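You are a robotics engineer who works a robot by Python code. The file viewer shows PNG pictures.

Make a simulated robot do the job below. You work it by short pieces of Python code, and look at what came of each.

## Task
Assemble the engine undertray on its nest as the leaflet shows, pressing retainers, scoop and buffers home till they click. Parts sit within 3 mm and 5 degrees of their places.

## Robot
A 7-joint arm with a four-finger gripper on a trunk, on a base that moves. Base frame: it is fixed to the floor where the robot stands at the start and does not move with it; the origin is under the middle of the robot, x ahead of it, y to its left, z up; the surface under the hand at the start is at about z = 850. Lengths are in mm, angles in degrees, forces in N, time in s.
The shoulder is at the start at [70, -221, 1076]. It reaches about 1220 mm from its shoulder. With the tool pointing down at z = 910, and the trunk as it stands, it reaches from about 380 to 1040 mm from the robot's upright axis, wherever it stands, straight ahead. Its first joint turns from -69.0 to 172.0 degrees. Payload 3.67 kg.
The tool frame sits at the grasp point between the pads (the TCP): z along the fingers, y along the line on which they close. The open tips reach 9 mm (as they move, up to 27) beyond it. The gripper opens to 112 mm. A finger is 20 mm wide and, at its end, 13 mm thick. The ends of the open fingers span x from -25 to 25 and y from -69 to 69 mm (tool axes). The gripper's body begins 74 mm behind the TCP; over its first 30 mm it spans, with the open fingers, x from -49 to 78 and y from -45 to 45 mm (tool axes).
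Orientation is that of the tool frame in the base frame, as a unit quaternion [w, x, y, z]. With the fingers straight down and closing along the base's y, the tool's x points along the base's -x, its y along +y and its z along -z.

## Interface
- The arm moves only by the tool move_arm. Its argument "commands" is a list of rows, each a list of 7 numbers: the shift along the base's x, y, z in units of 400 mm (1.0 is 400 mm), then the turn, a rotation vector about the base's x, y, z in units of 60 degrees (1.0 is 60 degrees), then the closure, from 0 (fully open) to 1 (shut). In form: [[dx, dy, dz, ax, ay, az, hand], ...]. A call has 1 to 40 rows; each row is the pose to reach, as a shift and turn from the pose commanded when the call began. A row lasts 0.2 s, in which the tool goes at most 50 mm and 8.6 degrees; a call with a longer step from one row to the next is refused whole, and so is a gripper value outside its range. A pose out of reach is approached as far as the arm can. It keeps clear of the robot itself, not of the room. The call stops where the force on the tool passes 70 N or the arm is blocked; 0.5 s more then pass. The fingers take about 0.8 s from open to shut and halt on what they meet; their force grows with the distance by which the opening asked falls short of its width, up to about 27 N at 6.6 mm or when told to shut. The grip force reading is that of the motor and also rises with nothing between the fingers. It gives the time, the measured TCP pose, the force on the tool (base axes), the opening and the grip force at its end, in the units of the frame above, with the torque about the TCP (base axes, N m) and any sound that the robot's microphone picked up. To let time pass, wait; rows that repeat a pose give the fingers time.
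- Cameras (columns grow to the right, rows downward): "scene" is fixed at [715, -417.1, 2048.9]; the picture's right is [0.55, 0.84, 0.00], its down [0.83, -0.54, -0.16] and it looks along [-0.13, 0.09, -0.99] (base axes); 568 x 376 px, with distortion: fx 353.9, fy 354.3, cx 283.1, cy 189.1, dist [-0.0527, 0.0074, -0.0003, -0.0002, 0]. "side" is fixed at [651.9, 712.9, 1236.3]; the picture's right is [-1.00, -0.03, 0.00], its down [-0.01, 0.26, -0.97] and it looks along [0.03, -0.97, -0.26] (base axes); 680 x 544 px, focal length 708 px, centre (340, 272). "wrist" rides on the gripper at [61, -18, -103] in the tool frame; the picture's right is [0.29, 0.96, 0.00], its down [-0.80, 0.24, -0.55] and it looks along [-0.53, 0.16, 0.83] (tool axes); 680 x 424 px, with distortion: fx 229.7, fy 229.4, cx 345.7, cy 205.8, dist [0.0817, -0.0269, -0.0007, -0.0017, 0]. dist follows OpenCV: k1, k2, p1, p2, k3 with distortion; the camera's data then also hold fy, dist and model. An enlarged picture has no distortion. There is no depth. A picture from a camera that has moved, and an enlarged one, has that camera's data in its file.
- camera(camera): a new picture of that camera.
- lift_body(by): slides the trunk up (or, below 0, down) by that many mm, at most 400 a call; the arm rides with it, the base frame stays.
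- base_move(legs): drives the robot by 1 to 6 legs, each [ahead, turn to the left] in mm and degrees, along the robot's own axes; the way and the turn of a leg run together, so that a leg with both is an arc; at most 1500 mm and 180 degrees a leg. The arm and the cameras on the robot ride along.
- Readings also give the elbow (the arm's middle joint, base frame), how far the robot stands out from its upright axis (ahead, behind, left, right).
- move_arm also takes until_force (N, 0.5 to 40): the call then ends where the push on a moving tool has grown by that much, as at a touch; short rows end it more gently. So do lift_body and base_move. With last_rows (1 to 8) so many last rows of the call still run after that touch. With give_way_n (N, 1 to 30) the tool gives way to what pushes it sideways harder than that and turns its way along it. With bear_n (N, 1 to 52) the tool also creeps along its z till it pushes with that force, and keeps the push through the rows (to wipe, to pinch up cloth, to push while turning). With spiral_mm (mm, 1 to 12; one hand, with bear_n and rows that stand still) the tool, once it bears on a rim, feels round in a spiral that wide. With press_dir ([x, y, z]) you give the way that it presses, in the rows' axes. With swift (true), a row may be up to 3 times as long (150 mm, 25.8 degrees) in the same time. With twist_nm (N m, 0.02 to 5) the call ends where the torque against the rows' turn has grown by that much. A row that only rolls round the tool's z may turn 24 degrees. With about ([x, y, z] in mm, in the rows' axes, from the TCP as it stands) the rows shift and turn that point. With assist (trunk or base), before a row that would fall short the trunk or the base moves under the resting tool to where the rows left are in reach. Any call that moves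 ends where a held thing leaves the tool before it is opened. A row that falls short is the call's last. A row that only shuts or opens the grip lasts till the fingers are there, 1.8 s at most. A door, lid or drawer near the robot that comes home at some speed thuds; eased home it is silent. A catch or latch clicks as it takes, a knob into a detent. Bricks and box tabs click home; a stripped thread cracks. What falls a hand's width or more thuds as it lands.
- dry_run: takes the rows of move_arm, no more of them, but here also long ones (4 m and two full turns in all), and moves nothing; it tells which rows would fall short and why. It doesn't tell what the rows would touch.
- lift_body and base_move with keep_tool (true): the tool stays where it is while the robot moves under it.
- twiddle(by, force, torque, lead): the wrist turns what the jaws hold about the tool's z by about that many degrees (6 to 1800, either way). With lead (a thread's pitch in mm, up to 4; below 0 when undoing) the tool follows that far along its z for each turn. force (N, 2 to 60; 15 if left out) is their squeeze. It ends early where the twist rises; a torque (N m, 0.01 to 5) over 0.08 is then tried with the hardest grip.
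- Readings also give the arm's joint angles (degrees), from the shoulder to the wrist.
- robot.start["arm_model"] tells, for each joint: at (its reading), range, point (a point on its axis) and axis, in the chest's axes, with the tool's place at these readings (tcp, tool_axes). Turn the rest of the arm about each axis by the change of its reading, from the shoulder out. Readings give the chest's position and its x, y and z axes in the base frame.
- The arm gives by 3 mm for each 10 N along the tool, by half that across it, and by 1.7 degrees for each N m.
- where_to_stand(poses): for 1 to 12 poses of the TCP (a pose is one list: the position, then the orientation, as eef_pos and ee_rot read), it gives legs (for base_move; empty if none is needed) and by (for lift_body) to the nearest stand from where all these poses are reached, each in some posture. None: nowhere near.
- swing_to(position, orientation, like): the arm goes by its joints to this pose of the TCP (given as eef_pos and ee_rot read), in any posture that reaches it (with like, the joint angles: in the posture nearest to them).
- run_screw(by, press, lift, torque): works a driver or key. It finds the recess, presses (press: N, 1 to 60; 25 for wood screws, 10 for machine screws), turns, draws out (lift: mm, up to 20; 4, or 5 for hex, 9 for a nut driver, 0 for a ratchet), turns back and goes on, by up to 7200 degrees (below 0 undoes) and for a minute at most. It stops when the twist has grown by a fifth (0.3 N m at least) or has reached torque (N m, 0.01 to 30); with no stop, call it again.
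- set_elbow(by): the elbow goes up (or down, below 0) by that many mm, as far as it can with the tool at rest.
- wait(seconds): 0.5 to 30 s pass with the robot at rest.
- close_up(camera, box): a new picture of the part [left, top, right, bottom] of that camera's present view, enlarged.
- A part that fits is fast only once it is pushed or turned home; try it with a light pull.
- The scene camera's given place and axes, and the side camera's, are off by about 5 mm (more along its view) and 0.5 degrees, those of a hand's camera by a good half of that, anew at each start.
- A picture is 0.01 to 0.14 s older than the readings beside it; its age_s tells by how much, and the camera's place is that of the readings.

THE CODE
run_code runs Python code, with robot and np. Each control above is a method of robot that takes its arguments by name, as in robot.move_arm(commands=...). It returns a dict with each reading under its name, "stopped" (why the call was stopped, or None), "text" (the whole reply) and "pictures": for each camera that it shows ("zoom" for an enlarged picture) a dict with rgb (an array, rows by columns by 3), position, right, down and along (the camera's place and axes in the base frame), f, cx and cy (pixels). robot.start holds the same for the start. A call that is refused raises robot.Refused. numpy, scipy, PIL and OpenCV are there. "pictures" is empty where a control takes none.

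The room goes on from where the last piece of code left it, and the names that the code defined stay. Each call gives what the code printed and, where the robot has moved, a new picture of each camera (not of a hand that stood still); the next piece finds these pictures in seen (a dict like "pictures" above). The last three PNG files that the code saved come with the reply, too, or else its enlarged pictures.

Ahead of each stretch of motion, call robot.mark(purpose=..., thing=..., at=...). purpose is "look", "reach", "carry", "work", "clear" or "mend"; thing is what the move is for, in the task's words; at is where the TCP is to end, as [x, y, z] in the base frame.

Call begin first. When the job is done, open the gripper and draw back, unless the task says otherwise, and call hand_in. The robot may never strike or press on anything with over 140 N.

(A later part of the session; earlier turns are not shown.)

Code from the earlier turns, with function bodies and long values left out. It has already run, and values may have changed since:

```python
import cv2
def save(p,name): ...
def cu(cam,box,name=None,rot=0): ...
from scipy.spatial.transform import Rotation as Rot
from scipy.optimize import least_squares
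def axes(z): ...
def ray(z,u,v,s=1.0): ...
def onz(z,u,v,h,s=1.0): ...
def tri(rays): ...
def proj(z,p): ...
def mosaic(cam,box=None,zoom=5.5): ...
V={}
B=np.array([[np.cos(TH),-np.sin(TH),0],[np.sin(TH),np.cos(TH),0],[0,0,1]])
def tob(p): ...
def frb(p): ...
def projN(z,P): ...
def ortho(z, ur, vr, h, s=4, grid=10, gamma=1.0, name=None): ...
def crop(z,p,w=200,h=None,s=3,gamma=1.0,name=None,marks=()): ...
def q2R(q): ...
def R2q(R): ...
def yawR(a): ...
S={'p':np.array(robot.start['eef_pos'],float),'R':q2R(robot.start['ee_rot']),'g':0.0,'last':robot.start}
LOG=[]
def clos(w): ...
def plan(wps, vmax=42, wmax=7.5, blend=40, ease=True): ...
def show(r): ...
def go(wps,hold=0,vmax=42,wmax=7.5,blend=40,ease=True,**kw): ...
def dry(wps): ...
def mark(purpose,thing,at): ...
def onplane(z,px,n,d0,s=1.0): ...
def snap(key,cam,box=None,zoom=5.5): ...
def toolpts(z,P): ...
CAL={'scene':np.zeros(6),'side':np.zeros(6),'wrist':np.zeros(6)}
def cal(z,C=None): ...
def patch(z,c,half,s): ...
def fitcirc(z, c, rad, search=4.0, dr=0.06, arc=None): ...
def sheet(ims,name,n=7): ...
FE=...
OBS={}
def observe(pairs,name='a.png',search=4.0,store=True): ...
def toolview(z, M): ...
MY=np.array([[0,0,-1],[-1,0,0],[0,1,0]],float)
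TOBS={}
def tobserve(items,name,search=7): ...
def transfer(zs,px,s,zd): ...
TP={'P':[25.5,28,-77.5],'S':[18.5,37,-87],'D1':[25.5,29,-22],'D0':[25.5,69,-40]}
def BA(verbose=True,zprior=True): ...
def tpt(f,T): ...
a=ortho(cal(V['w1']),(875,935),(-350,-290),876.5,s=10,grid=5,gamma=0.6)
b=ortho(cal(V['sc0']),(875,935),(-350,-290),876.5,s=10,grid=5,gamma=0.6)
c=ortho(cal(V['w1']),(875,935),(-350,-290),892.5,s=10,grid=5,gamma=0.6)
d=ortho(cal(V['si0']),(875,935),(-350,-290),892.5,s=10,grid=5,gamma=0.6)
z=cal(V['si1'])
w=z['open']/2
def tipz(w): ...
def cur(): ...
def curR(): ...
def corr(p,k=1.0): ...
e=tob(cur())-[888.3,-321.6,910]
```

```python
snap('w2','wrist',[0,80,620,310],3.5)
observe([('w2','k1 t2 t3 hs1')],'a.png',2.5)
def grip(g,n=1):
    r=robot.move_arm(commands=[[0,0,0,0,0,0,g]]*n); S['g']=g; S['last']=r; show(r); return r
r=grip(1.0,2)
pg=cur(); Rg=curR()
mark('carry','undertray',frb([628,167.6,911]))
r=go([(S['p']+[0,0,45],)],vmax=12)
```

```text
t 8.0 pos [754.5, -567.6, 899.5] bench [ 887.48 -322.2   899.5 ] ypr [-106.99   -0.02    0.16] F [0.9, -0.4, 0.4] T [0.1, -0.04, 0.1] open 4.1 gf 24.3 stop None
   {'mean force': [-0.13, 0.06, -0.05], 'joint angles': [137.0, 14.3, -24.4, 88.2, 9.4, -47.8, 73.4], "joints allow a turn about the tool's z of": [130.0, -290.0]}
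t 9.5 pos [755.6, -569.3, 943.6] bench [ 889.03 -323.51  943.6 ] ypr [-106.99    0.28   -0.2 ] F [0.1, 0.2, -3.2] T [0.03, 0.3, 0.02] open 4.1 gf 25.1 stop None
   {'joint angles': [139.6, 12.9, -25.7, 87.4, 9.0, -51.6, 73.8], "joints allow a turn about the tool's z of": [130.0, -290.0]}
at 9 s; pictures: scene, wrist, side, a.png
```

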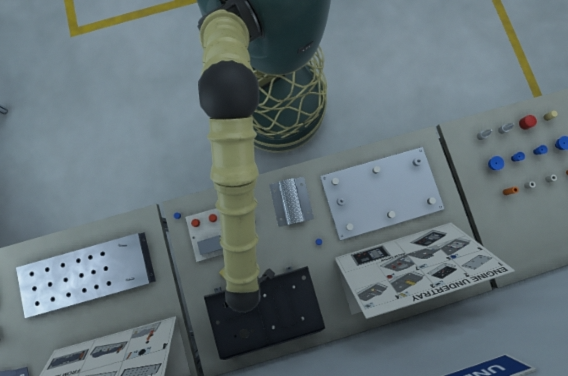

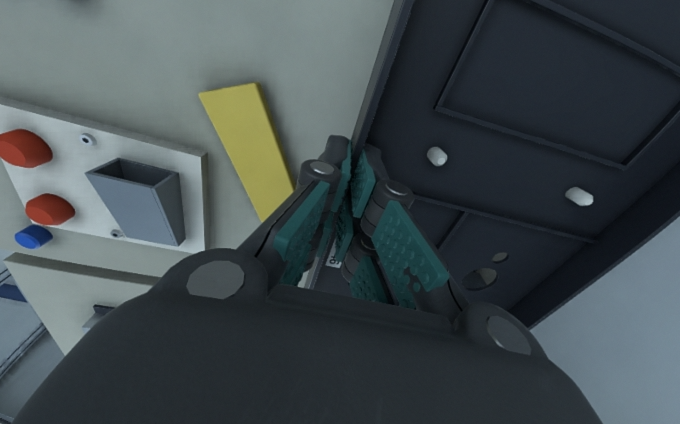

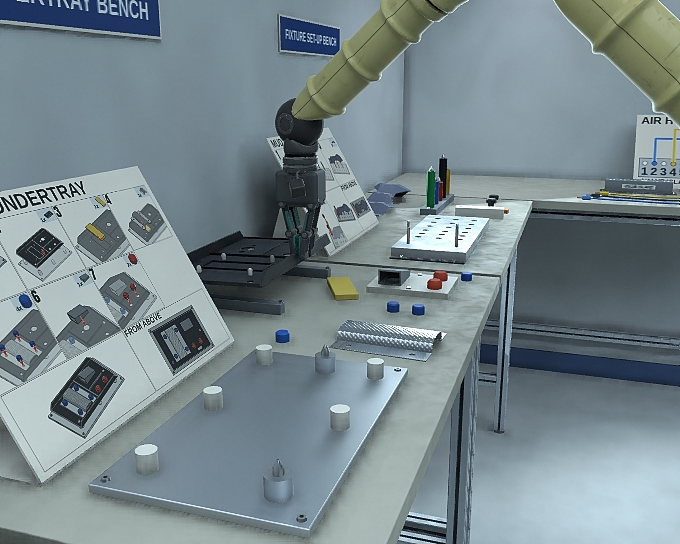

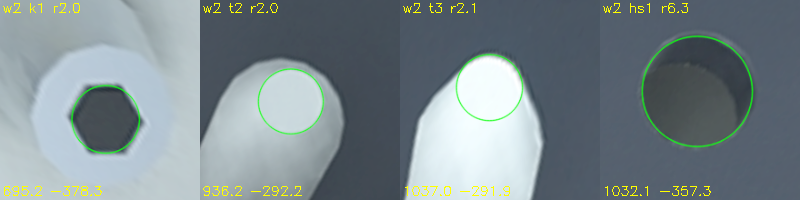

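```python
BA(False)
z=cal(V['sc0']); print('leaflet',tob(onz(z,981,738,852)),tob(onz(z,1627,548,852)),tob(onz(z,1075,1055,852)))
print(tob(tri([ray(z,1158,1077),ray(cal(dict(robot.start['pictures']['side'],cam='side')),137,167)])[0]))
TRAY={k:np.array(FE[k][0]) for k in 'hA hB hb1 hb2 hs0 hs1 hs2 t1 t2 t3 t4'.split()}
print(TRAY)
snap('w3','wrist',[400,120,620,300],3.5); snap('si3','side',[180,215,300,300]); snap('sc3','scene',[200,260,330,365])
def fitpose(pairs,t0,rv0,piv,name,search=5,model=None):
    model=model or TRAY
    x=np.r_[t0,rv0].astype(float); piv=np.array(piv,float)
    P=lambda x,f: piv+x[:3]+Rot.from_rotvec(np.radians(x[3:])).apply(model[f]-piv)
    for it in range(2):
        rays=[];ims=[]
        for vk,fs in pairs:
            z=cal(V[vk])
            for f in fs.split():
                c,rr,im=fitcirc(z,P(x,f),FE[f][1],search if it==0 else 2.5); o=tob(z['position']); d=(c-o)/np.linalg.norm(c-o); rays.append((f,o,d))
                im=(255*(im/255.)**0.7).astype(np.uint8); cv2.putText(im,f'{vk} {f} r{rr:.1f}',(2,12),0,0.45,(255,255,0),1); ims.append(im)
        s=least_squares(lambda x:np.concatenate([np.cross(P(x,f)-o,d) for f,o,d in rays]),x,loss='cauchy',f_scale=0.7); x=s.x
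    print('res',np.linalg.norm(s.fun.reshape(-1,3),axis=1)); print('pose',x); sheet(ims,name)
    return x,{f:P(x,f) for f in model}
piv=np.array([888,-322,873.])
x,Pt=fitpose([('w3','t2 t3 hs1 hs0'),('sc3','t1 t2 t3 t4 hA hB hs0'),('si3','hB hs0')],[1,-1.3,44],[0,2.5,0],piv,'a.png')
```

```text
('w0', 'D0-') [1.   0.23 1.01]
cost 30.42230288668373 {'scene': array([-4.98, -2.13, -6.16, -0.1 , -0.07, -0.12]), 'side': array([-0.64,  0.69,  1.07,  0.07,  0.15,  0.08]), 'wrist': array([ 1.63, -0.93, -0.31,  0.38, -0.04, -0.22])} {'P': array([ 26.83,  27.93, -78.21]), 'S': array([ 18.94,  40.58, -87.18]), 'D1': array([ 26.82,  28.95, -22.27]), 'D0': array([ 26.83,  68.48, -39.65]), 'U': array([  18.93,   41.53, -128.98])}
['sc0', 'si0', 'sig0', 'w0'] [ 0.02 -0.05 -0.04 -0.04 -0.02 -0.02]
['w2'] [ 0.01 -0.23 -0.31  0.01  0.   -0.04]
['sc1', 'si1', 'w1', 'w1b'] [-0.02  0.44  0.39  0.01  0.06  0.11]
leaflet [890.29 -40.08 852.  ] [889.98 376.79 852.  ] [1081.72  -41.39  852.  ]
[1040.59  -40.98 1113.7 ]
{'hA': array([ 975.99, -454.94,  873.06]), 'hB': array([ 917.63, -159.5 ,  873.07]), 'hb1': array([ 930.95, -352.15,  873.07]), 'hb2': array([ 931.09, -417.07,  873.06]), 'hs0': array([1031.02, -385.22,  873.05]), 'hs1': array([1030.8 , -357.03,  873.07]), 'hs2': array([1030.81, -412.8 ,  873.07]), 't1': array([ 935.89, -198.43,  885.19]), 't2': array([ 936.05, -292.29,  885.18]), 't3': array([1035.9 , -292.11,  885.19]), 't4': array([1035.7 , -198.26,  885.19])}
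res [0.54 0.11 0.24 0.36 0.19 0.13 0.18 0.23 0.15 0.19 0.42 0.1  0.66]
pose [ 0.06 -0.62 43.9  -0.43  1.86 -0.14]
at 9 s; pictures: a.png
```

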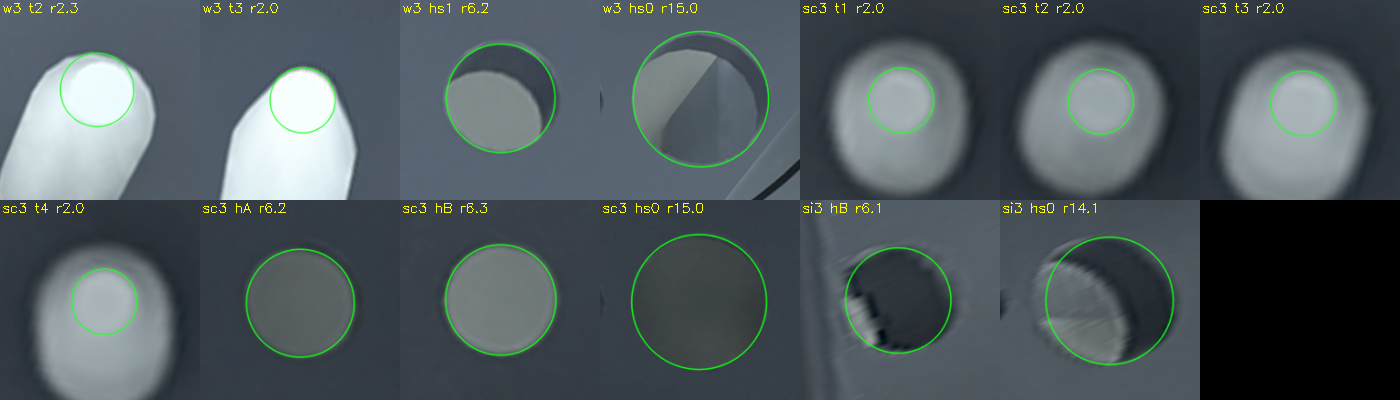

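```python
def kabsch_flat(src,dst):
    src=np.array(src);dst=np.array(dst); a=src-src.mean(0); b=dst-dst.mean(0)
    th=np.arctan2((a[:,0]*b[:,1]-a[:,1]*b[:,0]).sum(),(a[:,:2]*b[:,:2]).sum()); R=Rot.from_euler('z',th)
    return R,dst.mean(0)-R.apply(src.mean(0))
Rt,tt=kabsch_flat([TRAY['hA'],TRAY['hB']],[FE['pA'][0]+[0,0,3],FE['pB'][0]+[0,0,3]])
GOAL={f:Rt.apply(p)+tt for f,p in TRAY.items()}
def tool_for(now,goal,dz=0):
    ks=list(now); a=np.array([frb(now[k]) for k in ks]); b=np.array([frb(goal[k]) for k in ks])+[0,0,dz]
    R,_=Rot.align_vectors(b-b.mean(0),a-a.mean(0))
    return R.apply(cur()-a.mean(0))+b.mean(0),R
p,dR=tool_for(Pt,GOAL); print(tob(p),np.degrees(dR.as_rotvec()))
mark('carry','undertray',p)
Rn=dR*S['R']
r=go([(frb([640,-295,958]),Rn),(p+[0,0,47],),(p+[0,0,21],)],vmax=32,blend=100)
snap('w4','wrist',[400,120,620,300],3.5); snap('si4','side',[100,300,420,500]); snap('sc4','scene',[315,140,455,245])
x,Pt=fitpose([('w4','t2 t3 hs1 hs0'),('sc4','t3 t4 hA hs0'),('si4','hB hs0 hs1 hs2')],[0,0,21],[0,0,0],tob(p),'a.png',model=GOAL)
crop(V['si4'],frb([720,230,900]),1700,1050,0.8,0.7,'b.png');
```

```text
[628.12 165.83 911.66] [-0.13 -1.91  0.13]
t 14.5 pos [650.0, -25.9, 936.7] bench [629.17 165.27 936.7 ] ypr [-107.09   -1.6    -0.24] F [-1.2, 0.9, 2.2] T [0.04, 0.02, -0.03] open 0.0 gf 22.4 stop stopped in row 24: the held thing left the tool; the commanded pose is now the measured one
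   {'joint angles': [153.5, -12.5, 14.3, 113.3, 6.1, -36.6, 120.7], "joints allow a turn about the tool's z of": [10.0, -350.0], 'stopped in row 24': 'the held thing left the tool; the commanded pose is now the measured one'}
res [3.21 1.25 0.59 0.94 4.07 2.46 3.57 1.16 0.37 3.47 1.82 0.6 ]
pose [-4.23 -0.12  9.99  1.65 -5.24  0.9 ]
at 14 s; pictures: scene, wrist, side, a.png, b.png
```

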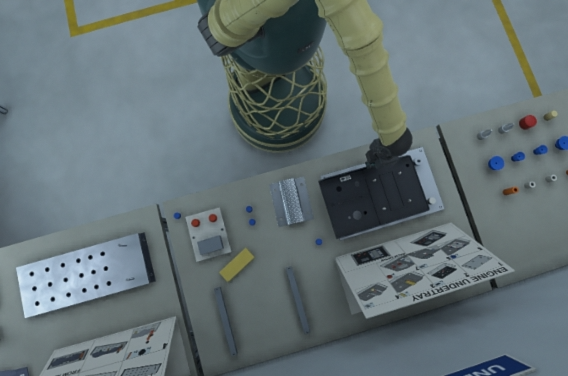

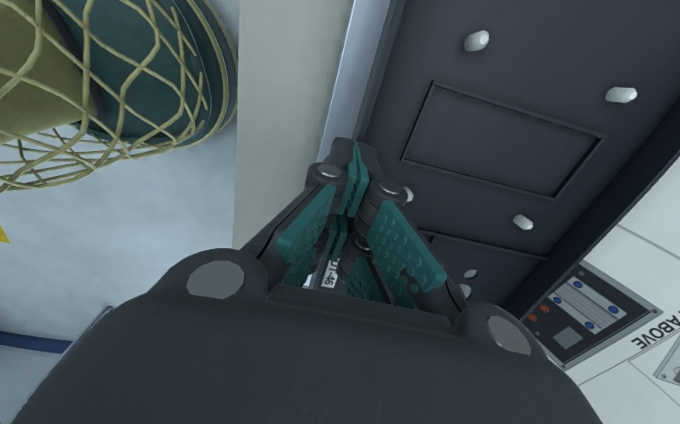

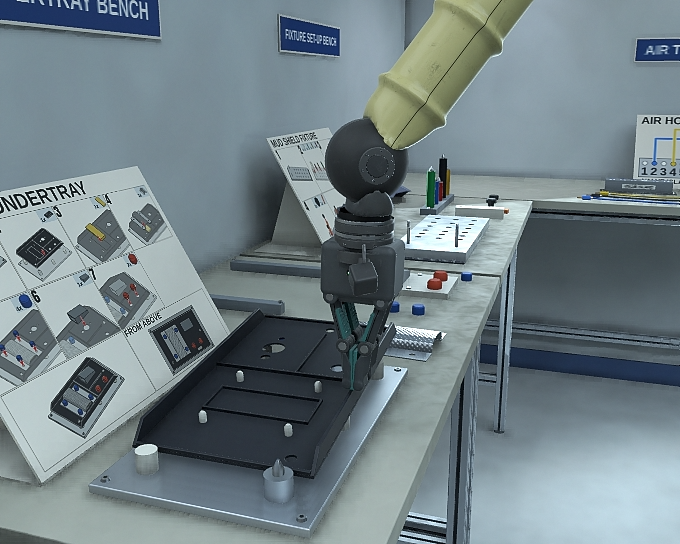

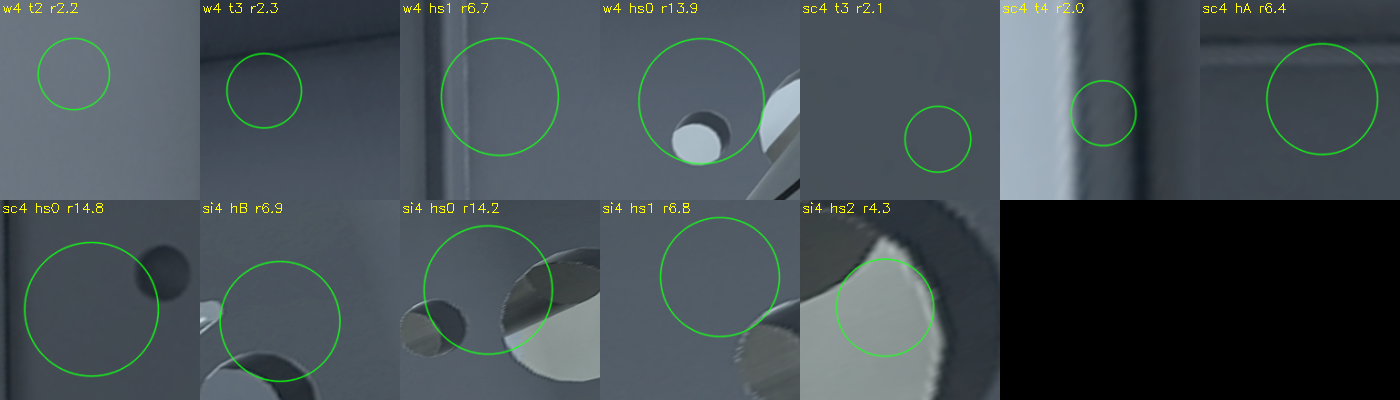

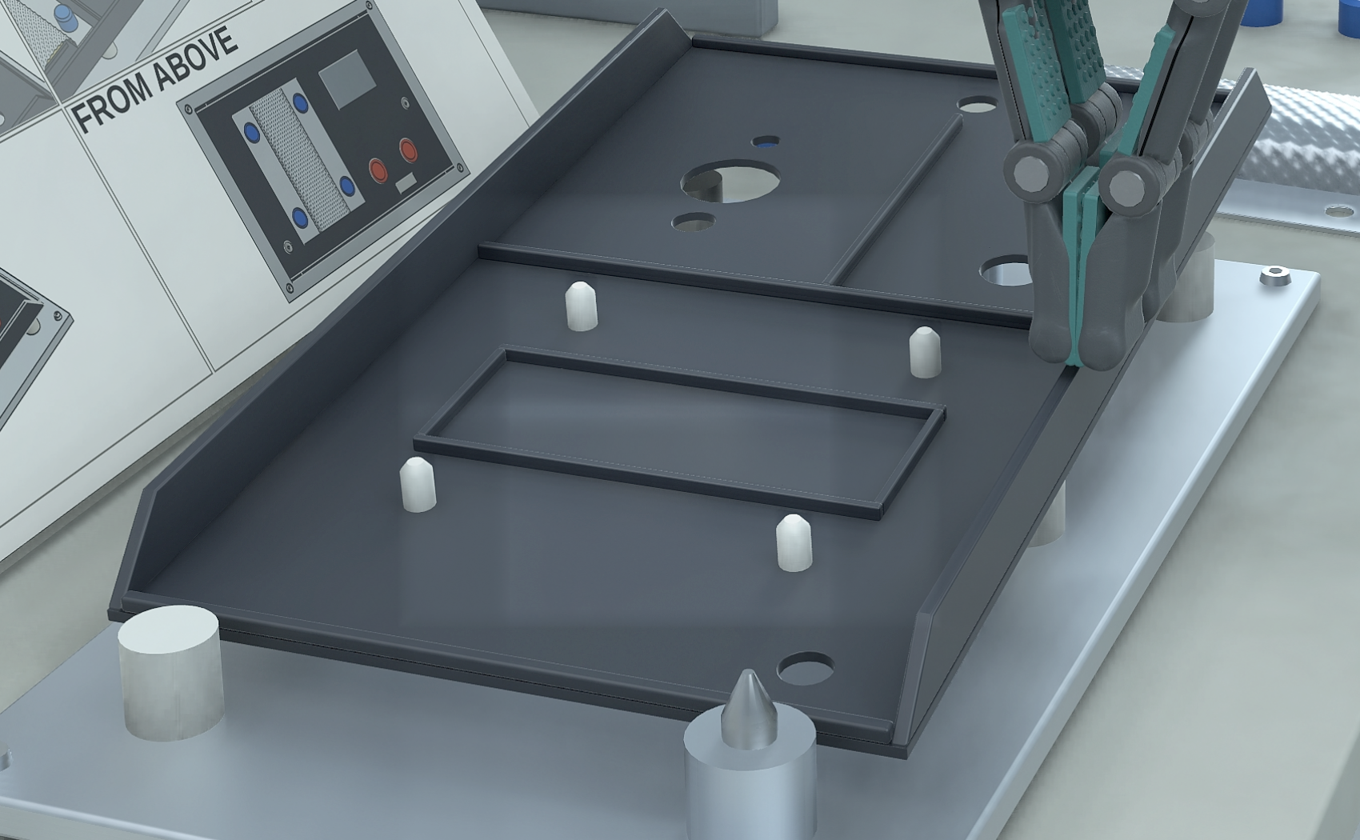

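```python
print(LOG[-1]['text'])
snap('w4','wrist',[400,20,650,300],3.5)
piv=np.array([726,182,884.6])
x,Pt=fitpose([('w4','t1 t4 t3 hs1'),('sc4','t3 t4 hA hs0 hs1 hs2'),('si4','hB hs0 hs1 hs2')],[-3,-38,1],[-5,0,0],piv,'a.png',search=7,model=GOAL)
print(Pt)
snap('sc4b','scene',[165,170,345,290])
ortho(cal(V['sc4']),(600,900),(-80,380),885,s=3,gamma=0.6,name='b.png');
observe([('sc4b','sh1 sh2 sh3 sh4 c1 c2 c3 c4'),('sc0','sh1 sh2 sh3 sh4 c1 c2 c3 c4')],'c.png',store=False);
```

```text
clock: 14.5
eef_pos: [650.0, -25.9, 936.7]
ee_rot: [0.01, 0.804, 0.594, 0.01]
ft_force: [-1.2, 0.9, 2.2]
wrist_torque: [0.04, 0.02, -0.03]
opening: 0.0
grasp_force: 22.4
joint angles: [153.5, -12.5, 14.3, 113.3, 6.1, -36.6, 120.7]
elbow: [325.2, -99.6, 1510.8]
joints allow a turn about the tool's z of: [10.0, -350.0]
trunk travel left (down, up): [-524.0, 316.0]
robot x, y, heading: [-1.5, 4.9, -0.1]
stands out: [708.0, 280.0, 300.0, 302.0]
chest position: [-0.4, 0.5, 1076.5]
chest axes: [[1.0, 0.0, -0.0002], [0.0, 1.0, 0.0001], [0.0002, -0.0001, 1.0]]
stopped in row 24: the held thing left the tool; the commanded pose is now the measured one
res [0.21 0.35 0.5  1.59 0.64 0.43 0.16 0.24 0.08 0.44 0.07 0.49 0.55 0.37]
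pose [  4.88 -38.47   3.39  -5.31  -0.65   0.66]
{'hA': array([722.47,  -3.94, 902.01]), 'hB': array([660.94, 289.52, 874.01]), 'hb1': array([676.32,  97.87, 892.  ]), 'hb2': array([677.16,  33.24, 898.02]), 'hs0': array([776.74,  66.12, 896.14]), 'hs1': array([776.21,  94.19, 893.54]), 'hs2': array([776.82,  38.66, 898.7 ]), 't1': array([679.47, 252.1 , 889.88]), 't2': array([680.64, 158.65, 898.57]), 't3': array([780.48, 160.  , 899.64]), 't4': array([779.27, 253.45, 890.94])}
at 14 s; pictures: a.png, b.png, c.png
```

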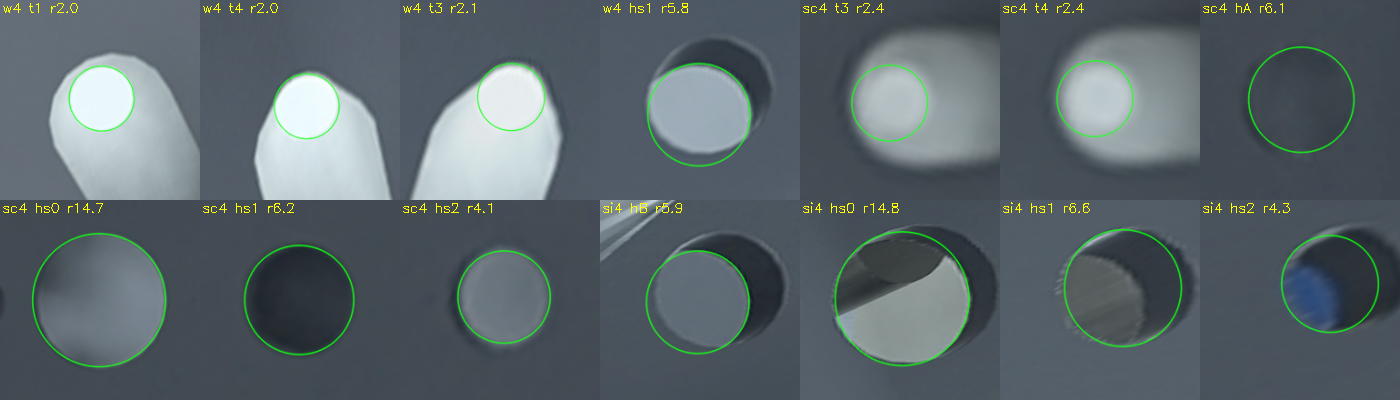

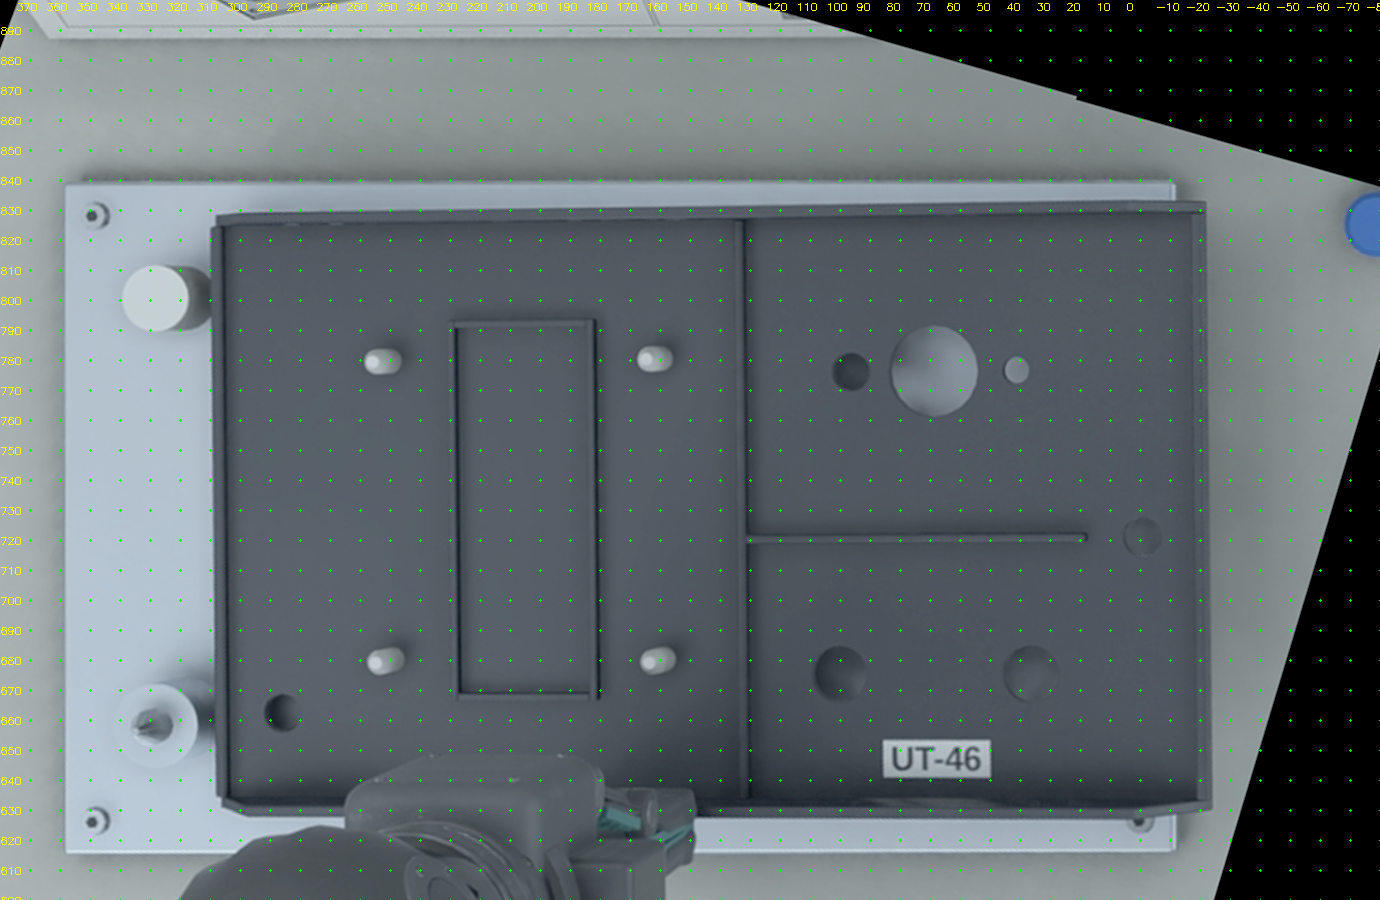

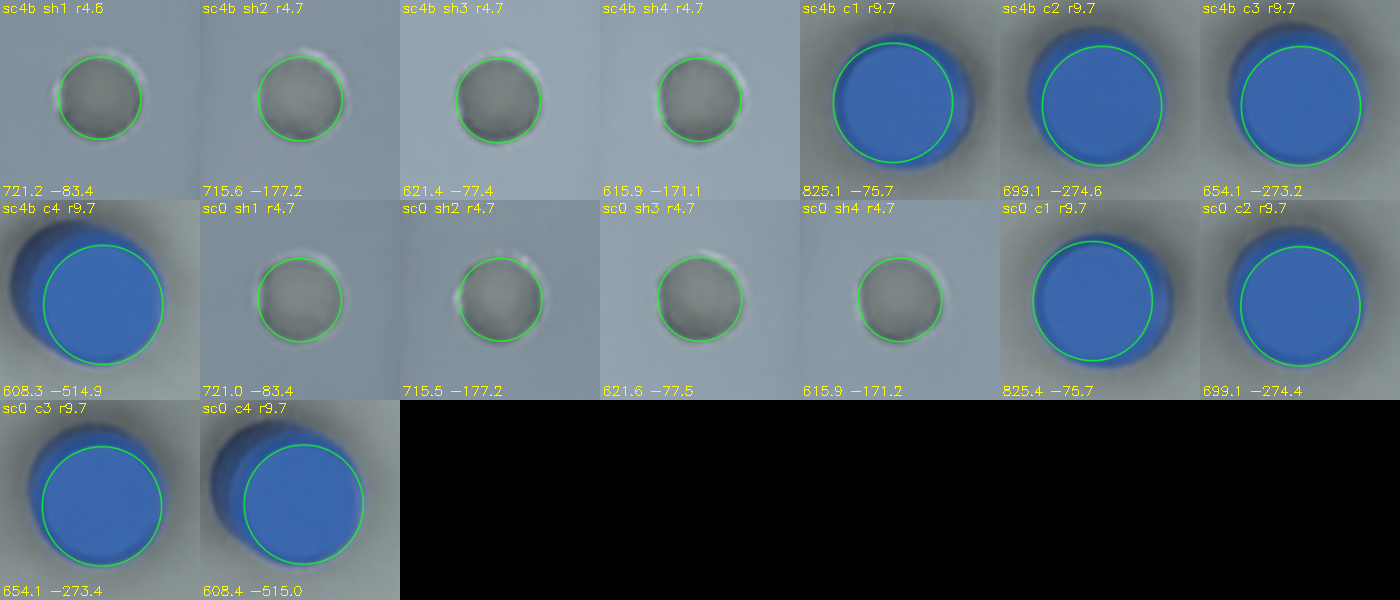

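```python
def overlay(vk,P,Rr,name,c,w,h,s,gamma=0.7):
    a=np.linspace(0,2*np.pi,40); ms=[]
    for f,p in P.items():
        rr=FE[f][1]; ms.append((p+Rr.apply(np.c_[rr*np.cos(a),rr*np.sin(a),0*a]))@B.T)
    crop(cal(V[vk]),frb(c),w,h,s,gamma,name,ms)
x,Pt=fitpose([('w4','t1 t4 t3'),('sc4','hA hs0 hs1 hs2 hb1 hb2'),('si4','t1 t2 t3 t4')],[4.8,-38.5,4.1],[-5.0,0,0.66],piv,'a.png',search=2,model=GOAL)
print(Pt)
Rx=Rot.from_rotvec(np.radians(x[3:]))
overlay('si4',Pt,Rx,'b.png',[720,200,890],1300,950,1.1)
gp=np.array([628.1,168.0,884.6+26.6]); print(GOAL, FE['pA'],FE['pB'])
print(piv+x[:3]+Rx.apply(gp-piv))
```

```text
res [0.5  0.38 0.52 0.21 0.31 0.12 0.35 0.39 0.31 0.21 0.09 0.29 0.26]
pose [  4.82 -38.69   4.38  -5.42   0.05   0.67]
{'hA': array([722.53,  -4.14, 903.4 ]), 'hB': array([660.77, 289.3 , 875.57]), 'hb1': array([676.3 ,  97.67, 893.76]), 'hb2': array([677.19,  33.06, 899.89]), 'hs0': array([776.75,  65.9 , 896.72]), 'hs1': array([776.2 ,  93.96, 894.08]), 'hs2': array([776.85,  38.44, 899.34]), 't1': array([679.48, 251.9 , 891.28]), 't2': array([680.72, 158.47, 900.15]), 't3': array([780.57, 159.79, 899.99]), 't4': array([779.28, 253.21, 891.13])}
{'hA': array([715.97,  33.96, 885.01]), 'hB': array([657.68, 329.41, 885.02]), 'hb1': array([670.95, 136.76, 885.02]), 'hb2': array([671.07,  71.84, 885.02]), 'hs0': array([771.01, 103.67, 885.01]), 'hs1': array([770.8 , 131.86, 885.03]), 'hs2': array([770.79,  76.09, 885.02]), 't1': array([675.93, 290.48, 897.14]), 't2': array([676.06, 196.62, 897.14]), 't3': array([775.92, 196.77, 897.14]), 't4': array([775.74, 290.63, 897.14])} (array([715.98,  33.92, 882.02]), 14) (array([657.67, 329.45, 882.02]), 14)
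[633.1  130.75 916.93]
at 14 s; pictures: a.png, b.png
```

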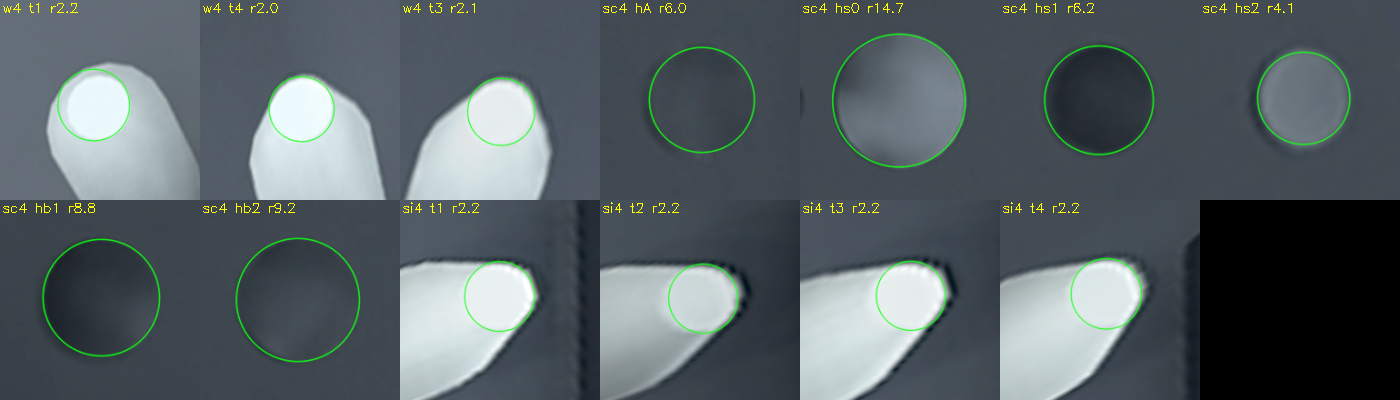

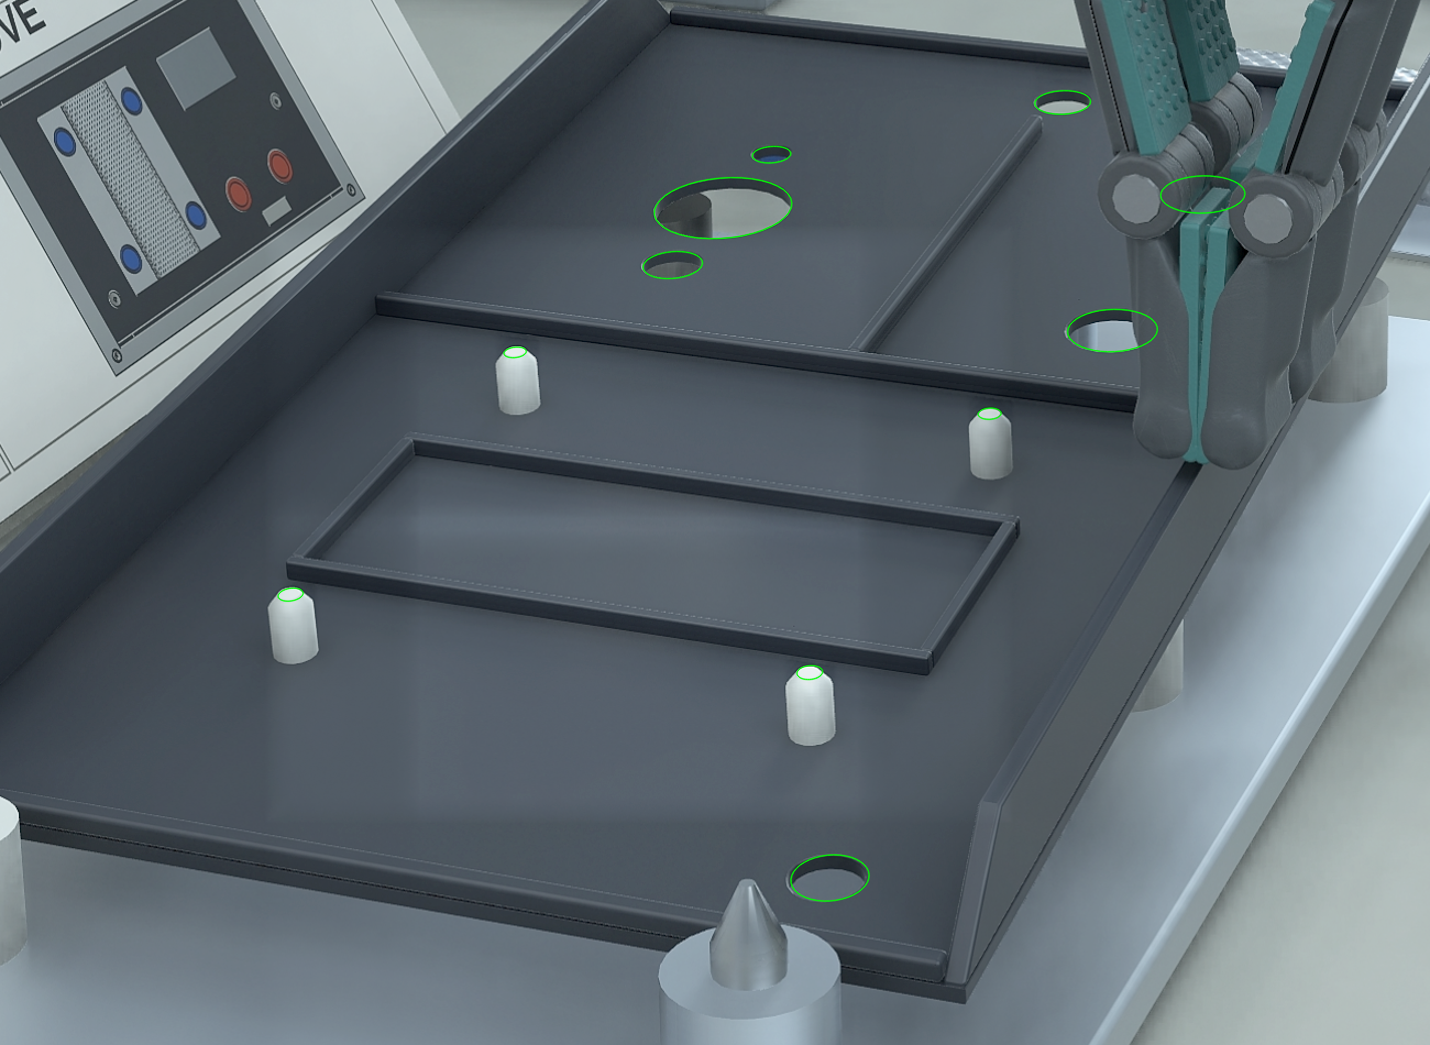

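```python
RB=Rot.from_matrix(B)
def bR(Rb): return RB*Rb*RB.inv()
S['R']=curR(); S['p']=cur()
_go=go
def go(*a,**k):
    r=_go(*a,**k)
    if r['stopped'] and 'measured' in r['stopped']: S['R']=curR()
    return r
G=piv+x[:3]+Rx.apply(np.array([628.1,168.0,885+26.8])-piv); n=Rx.apply([0,0,1]); Rg=bR(Rx)*yawR(-107)
mark('mend','undertray',frb(G))
r=go([(cur()+frb([1,-3,5]),None,clos(18)),(frb(G+22*n),Rg),(frb(G+9*n),)],vmax=10,wmax=2.5,blend=12)
print(tob(cur())-(G+9*n))
```

```text
t 16.2 pos [644.4, -58.8, 926.4] bench [633.43 132.17 926.4 ] ypr [-106.36    1.75   -5.32] F [0.4, -0.1, 0.1] T [0.01, 0.0, -0.03] open 18.2 gf 0.0 stop None
   {'joint angles': [152.1, -12.3, 12.8, 113.2, -0.1, -40.2, 123.5], "joints allow a turn about the tool's z of": [10.0, -350.0]}
[ 0.33  0.52 -0.09]
at 16 s; pictures: scene, wrist, side
```

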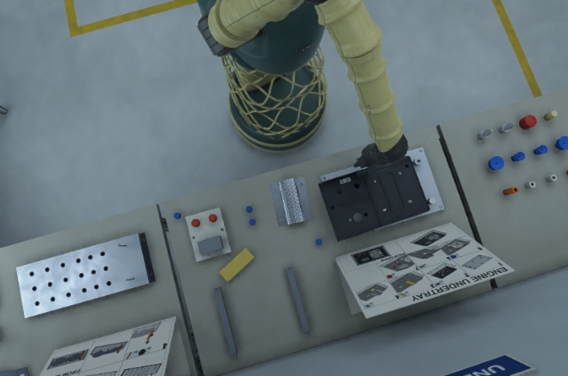

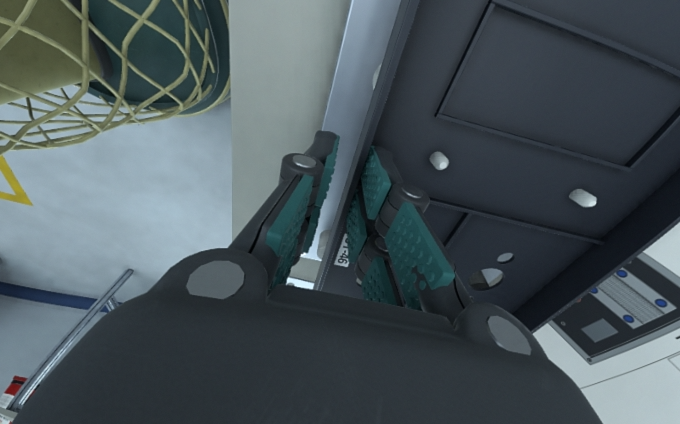

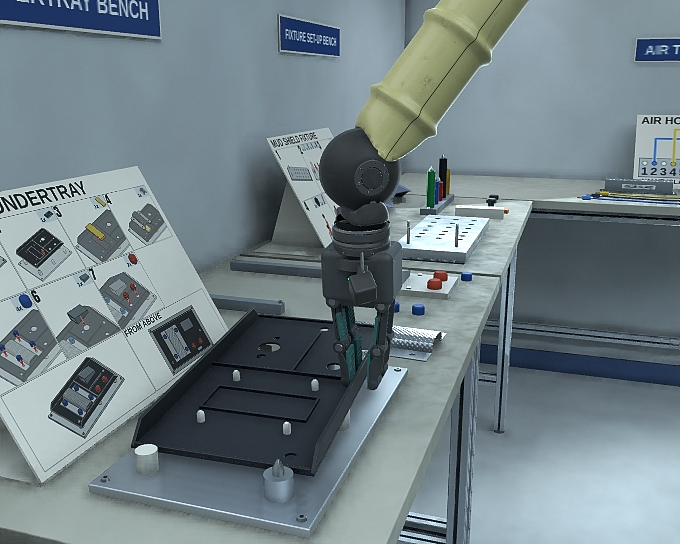

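```python
def traylook(tag,t0,rv0,pairs,search=5):
    snap('w'+tag,'wrist',[400,110,630,300],3.5); snap('si'+tag,'side',[120,300,400,490]); snap('sc'+tag,'scene',[315,150,450,245])
    x,Pt=fitpose([(a+tag,b) for a,b in pairs],t0,rv0,piv,'a.png',search=search,model=GOAL)
    overlay('si'+tag,Pt,Rot.from_rotvec(np.radians(x[3:])),'b.png',[720,200,890],1400,1000,1.0)
    return x,Pt
x,Pt=traylook('5',[9,-39,4.4],[-5.4,0,0.7],[('w','t2 t3'),('sc','hA hs0 hs1 hs2 hb1 hb2'),('si','t1 t2 t3 t4')])
Rx=Rot.from_rotvec(np.radians(x[3:]))
G=piv+x[:3]+Rx.apply(np.array([628.1,168.0,885+26.8])-piv); n=Rx.apply([0,0,1]); print(G,tob(cur())-(G+9*n))
```

```text
res [1.16 0.95 0.41 0.18 0.12 0.53 0.48 0.06 0.1  0.6  0.53 0.04]
pose [  9.86 -39.56   4.15  -5.03  -0.02   1.99]
[638.46 127.49 917.19] [-5.01  3.89  0.24]
at 16 s; pictures: a.png, b.png
```

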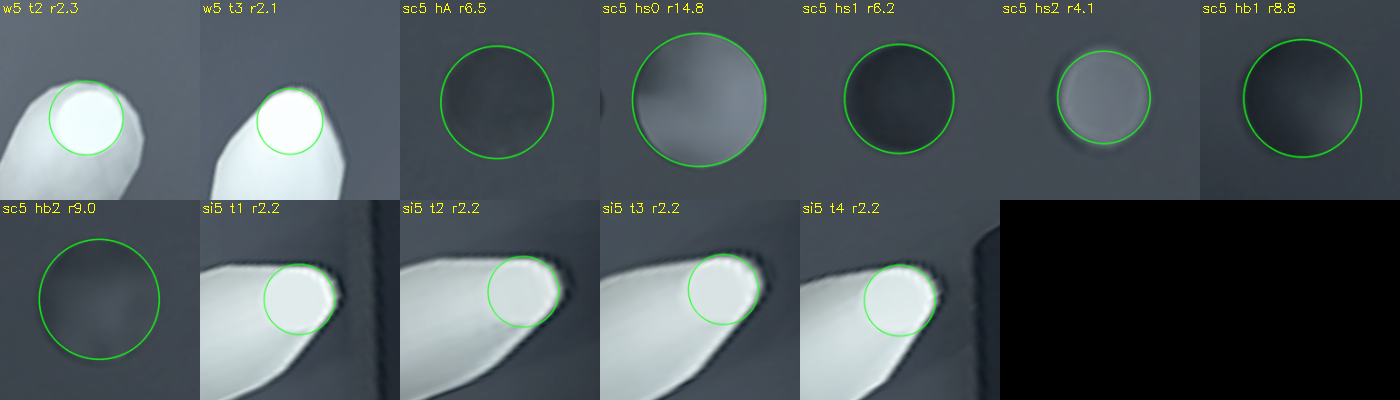

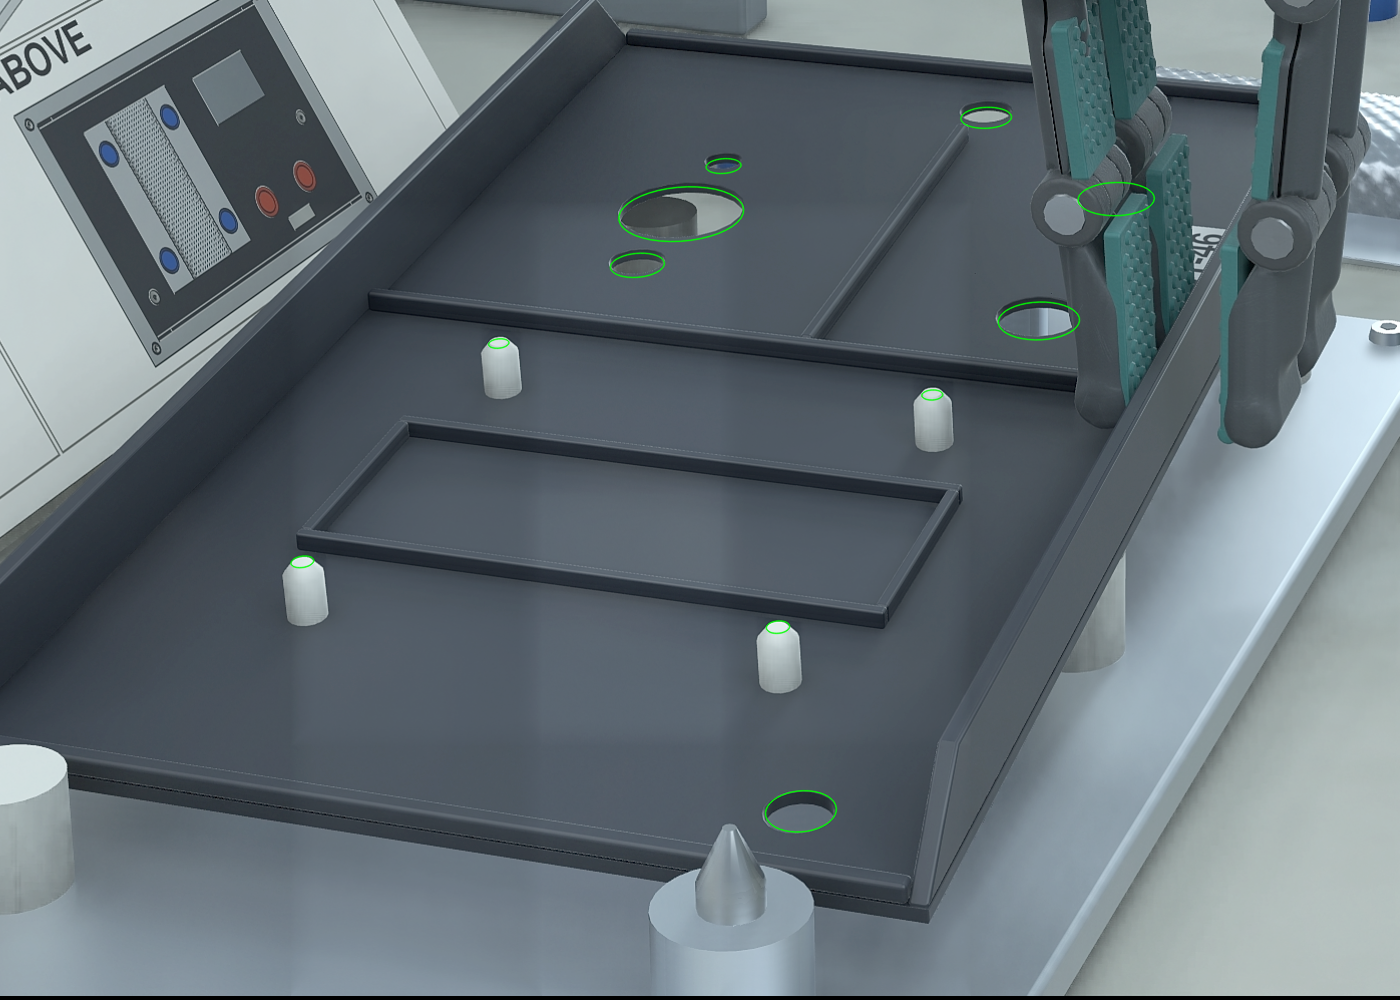

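```python
x[3]=-5.35; Rx=Rot.from_rotvec(np.radians(x[3:])); n=Rx.apply([0,0,1]); G=np.array([637.8,127.7,917.2]); Rg=bR(Rx)*yawR(-107)
mark('mend','undertray',frb(G))
r=go([(corr(frb(G+7*n)),Rg),(corr(frb(G)),)],vmax=5,blend=2,until_force=4)
```

```text
t 18.2 pos [647.4, -64.5, 918.6] bench [637.97 127.6  918.6 ] ypr [-104.9     1.61   -5.43] F [-0.3, 0.4, 0.8] T [0.05, -0.01, -0.01] open 18.2 gf 0.1 stop stopped in row 5: the force on the tool changed by as much as was asked; the commanded pose now lies on the row's line, as far along as the tool got
   {'joint angles': [151.2, -11.8, 12.4, 113.1, -0.8, -39.3, 122.0], "joints allow a turn about the tool's z of": [10.0, -350.0], 'stopped in row 5': "the force on the tool changed by as much as was asked; the commanded pose now lies on the row's line, as far along as the tool got"}
at 18 s; pictures: scene, wrist, side
```

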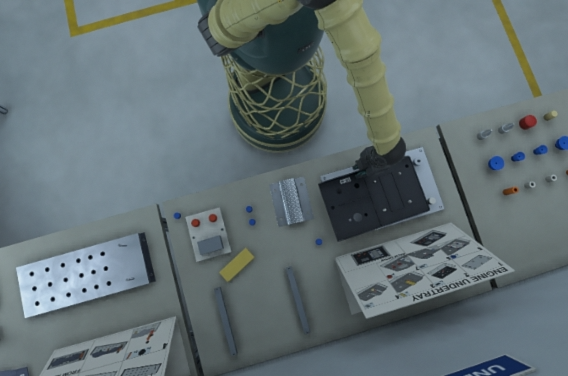

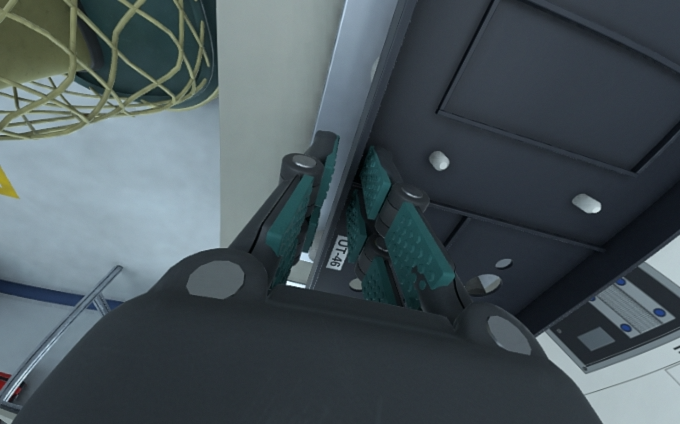

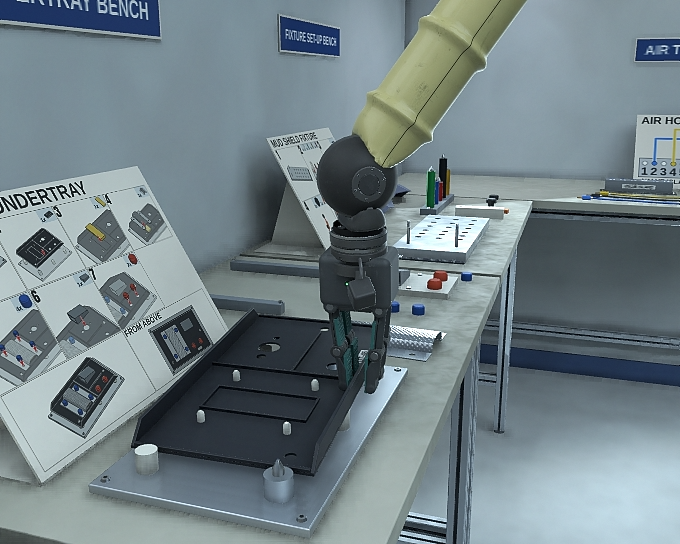

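```python
S['R']=Rg
r=robot.move_arm(commands=[[0,0,0,0,0,0,1],[0,0,-0.8/400,0,0,0,1]]); S['g']=1; S['last']=r; S['p']=S['p']-[0,0,0.8]; show(r)
Rl=bR(Rot.from_euler('xy',[0.3,-1.9],degrees=True))*yawR(-107)
mark('mend','undertray',frb([628,168,913]))
r=go([(frb([636,127,934]),Rl)],vmax=4,wmax=1.0)
x,Pt=traylook('6',[8,-41,21],[0,0,0],[('w','t2 t3'),('sc','hA hs0 hs1 hs2 hb1 hb2'),('si','t1 t2 t3 t4')],search=6)
```

```text
t 19.1 pos [646.5, -63.8, 918.6] bench [636.9  128.01 918.6 ] ypr [-104.9     1.68   -5.34] F [0.0, 1.5, 3.2] T [0.09, 0.08, 0.02] open 4.0 gf 24.7 stop None
   {'joint angles': [151.2, -11.9, 12.4, 113.2, -0.7, -39.2, 122.0], "joints allow a turn about the tool's z of": [10.0, -350.0]}
t 21.3 pos [644.0, -64.2, 931.7] bench [634.63 126.89 931.7 ] ypr [-106.93   -1.74   -0.42] F [0.1, 0.6, -2.6] T [0.05, 0.28, 0.01] open 4.0 gf 25.2 stop None
   {'joint angles': [153.4, -8.5, 13.1, 115.9, 1.1, -34.7, 121.6], "joints allow a turn about the tool's z of": [30.0, -350.0]}
res [0.7  0.48 0.34 0.08 0.28 0.34 0.15 0.31 0.04 0.31 0.37 0.02]
pose [  7.09 -40.85  20.79   0.18  -0.28   0.05]
at 21 s; pictures: scene, wrist, side, a.png, b.png
```

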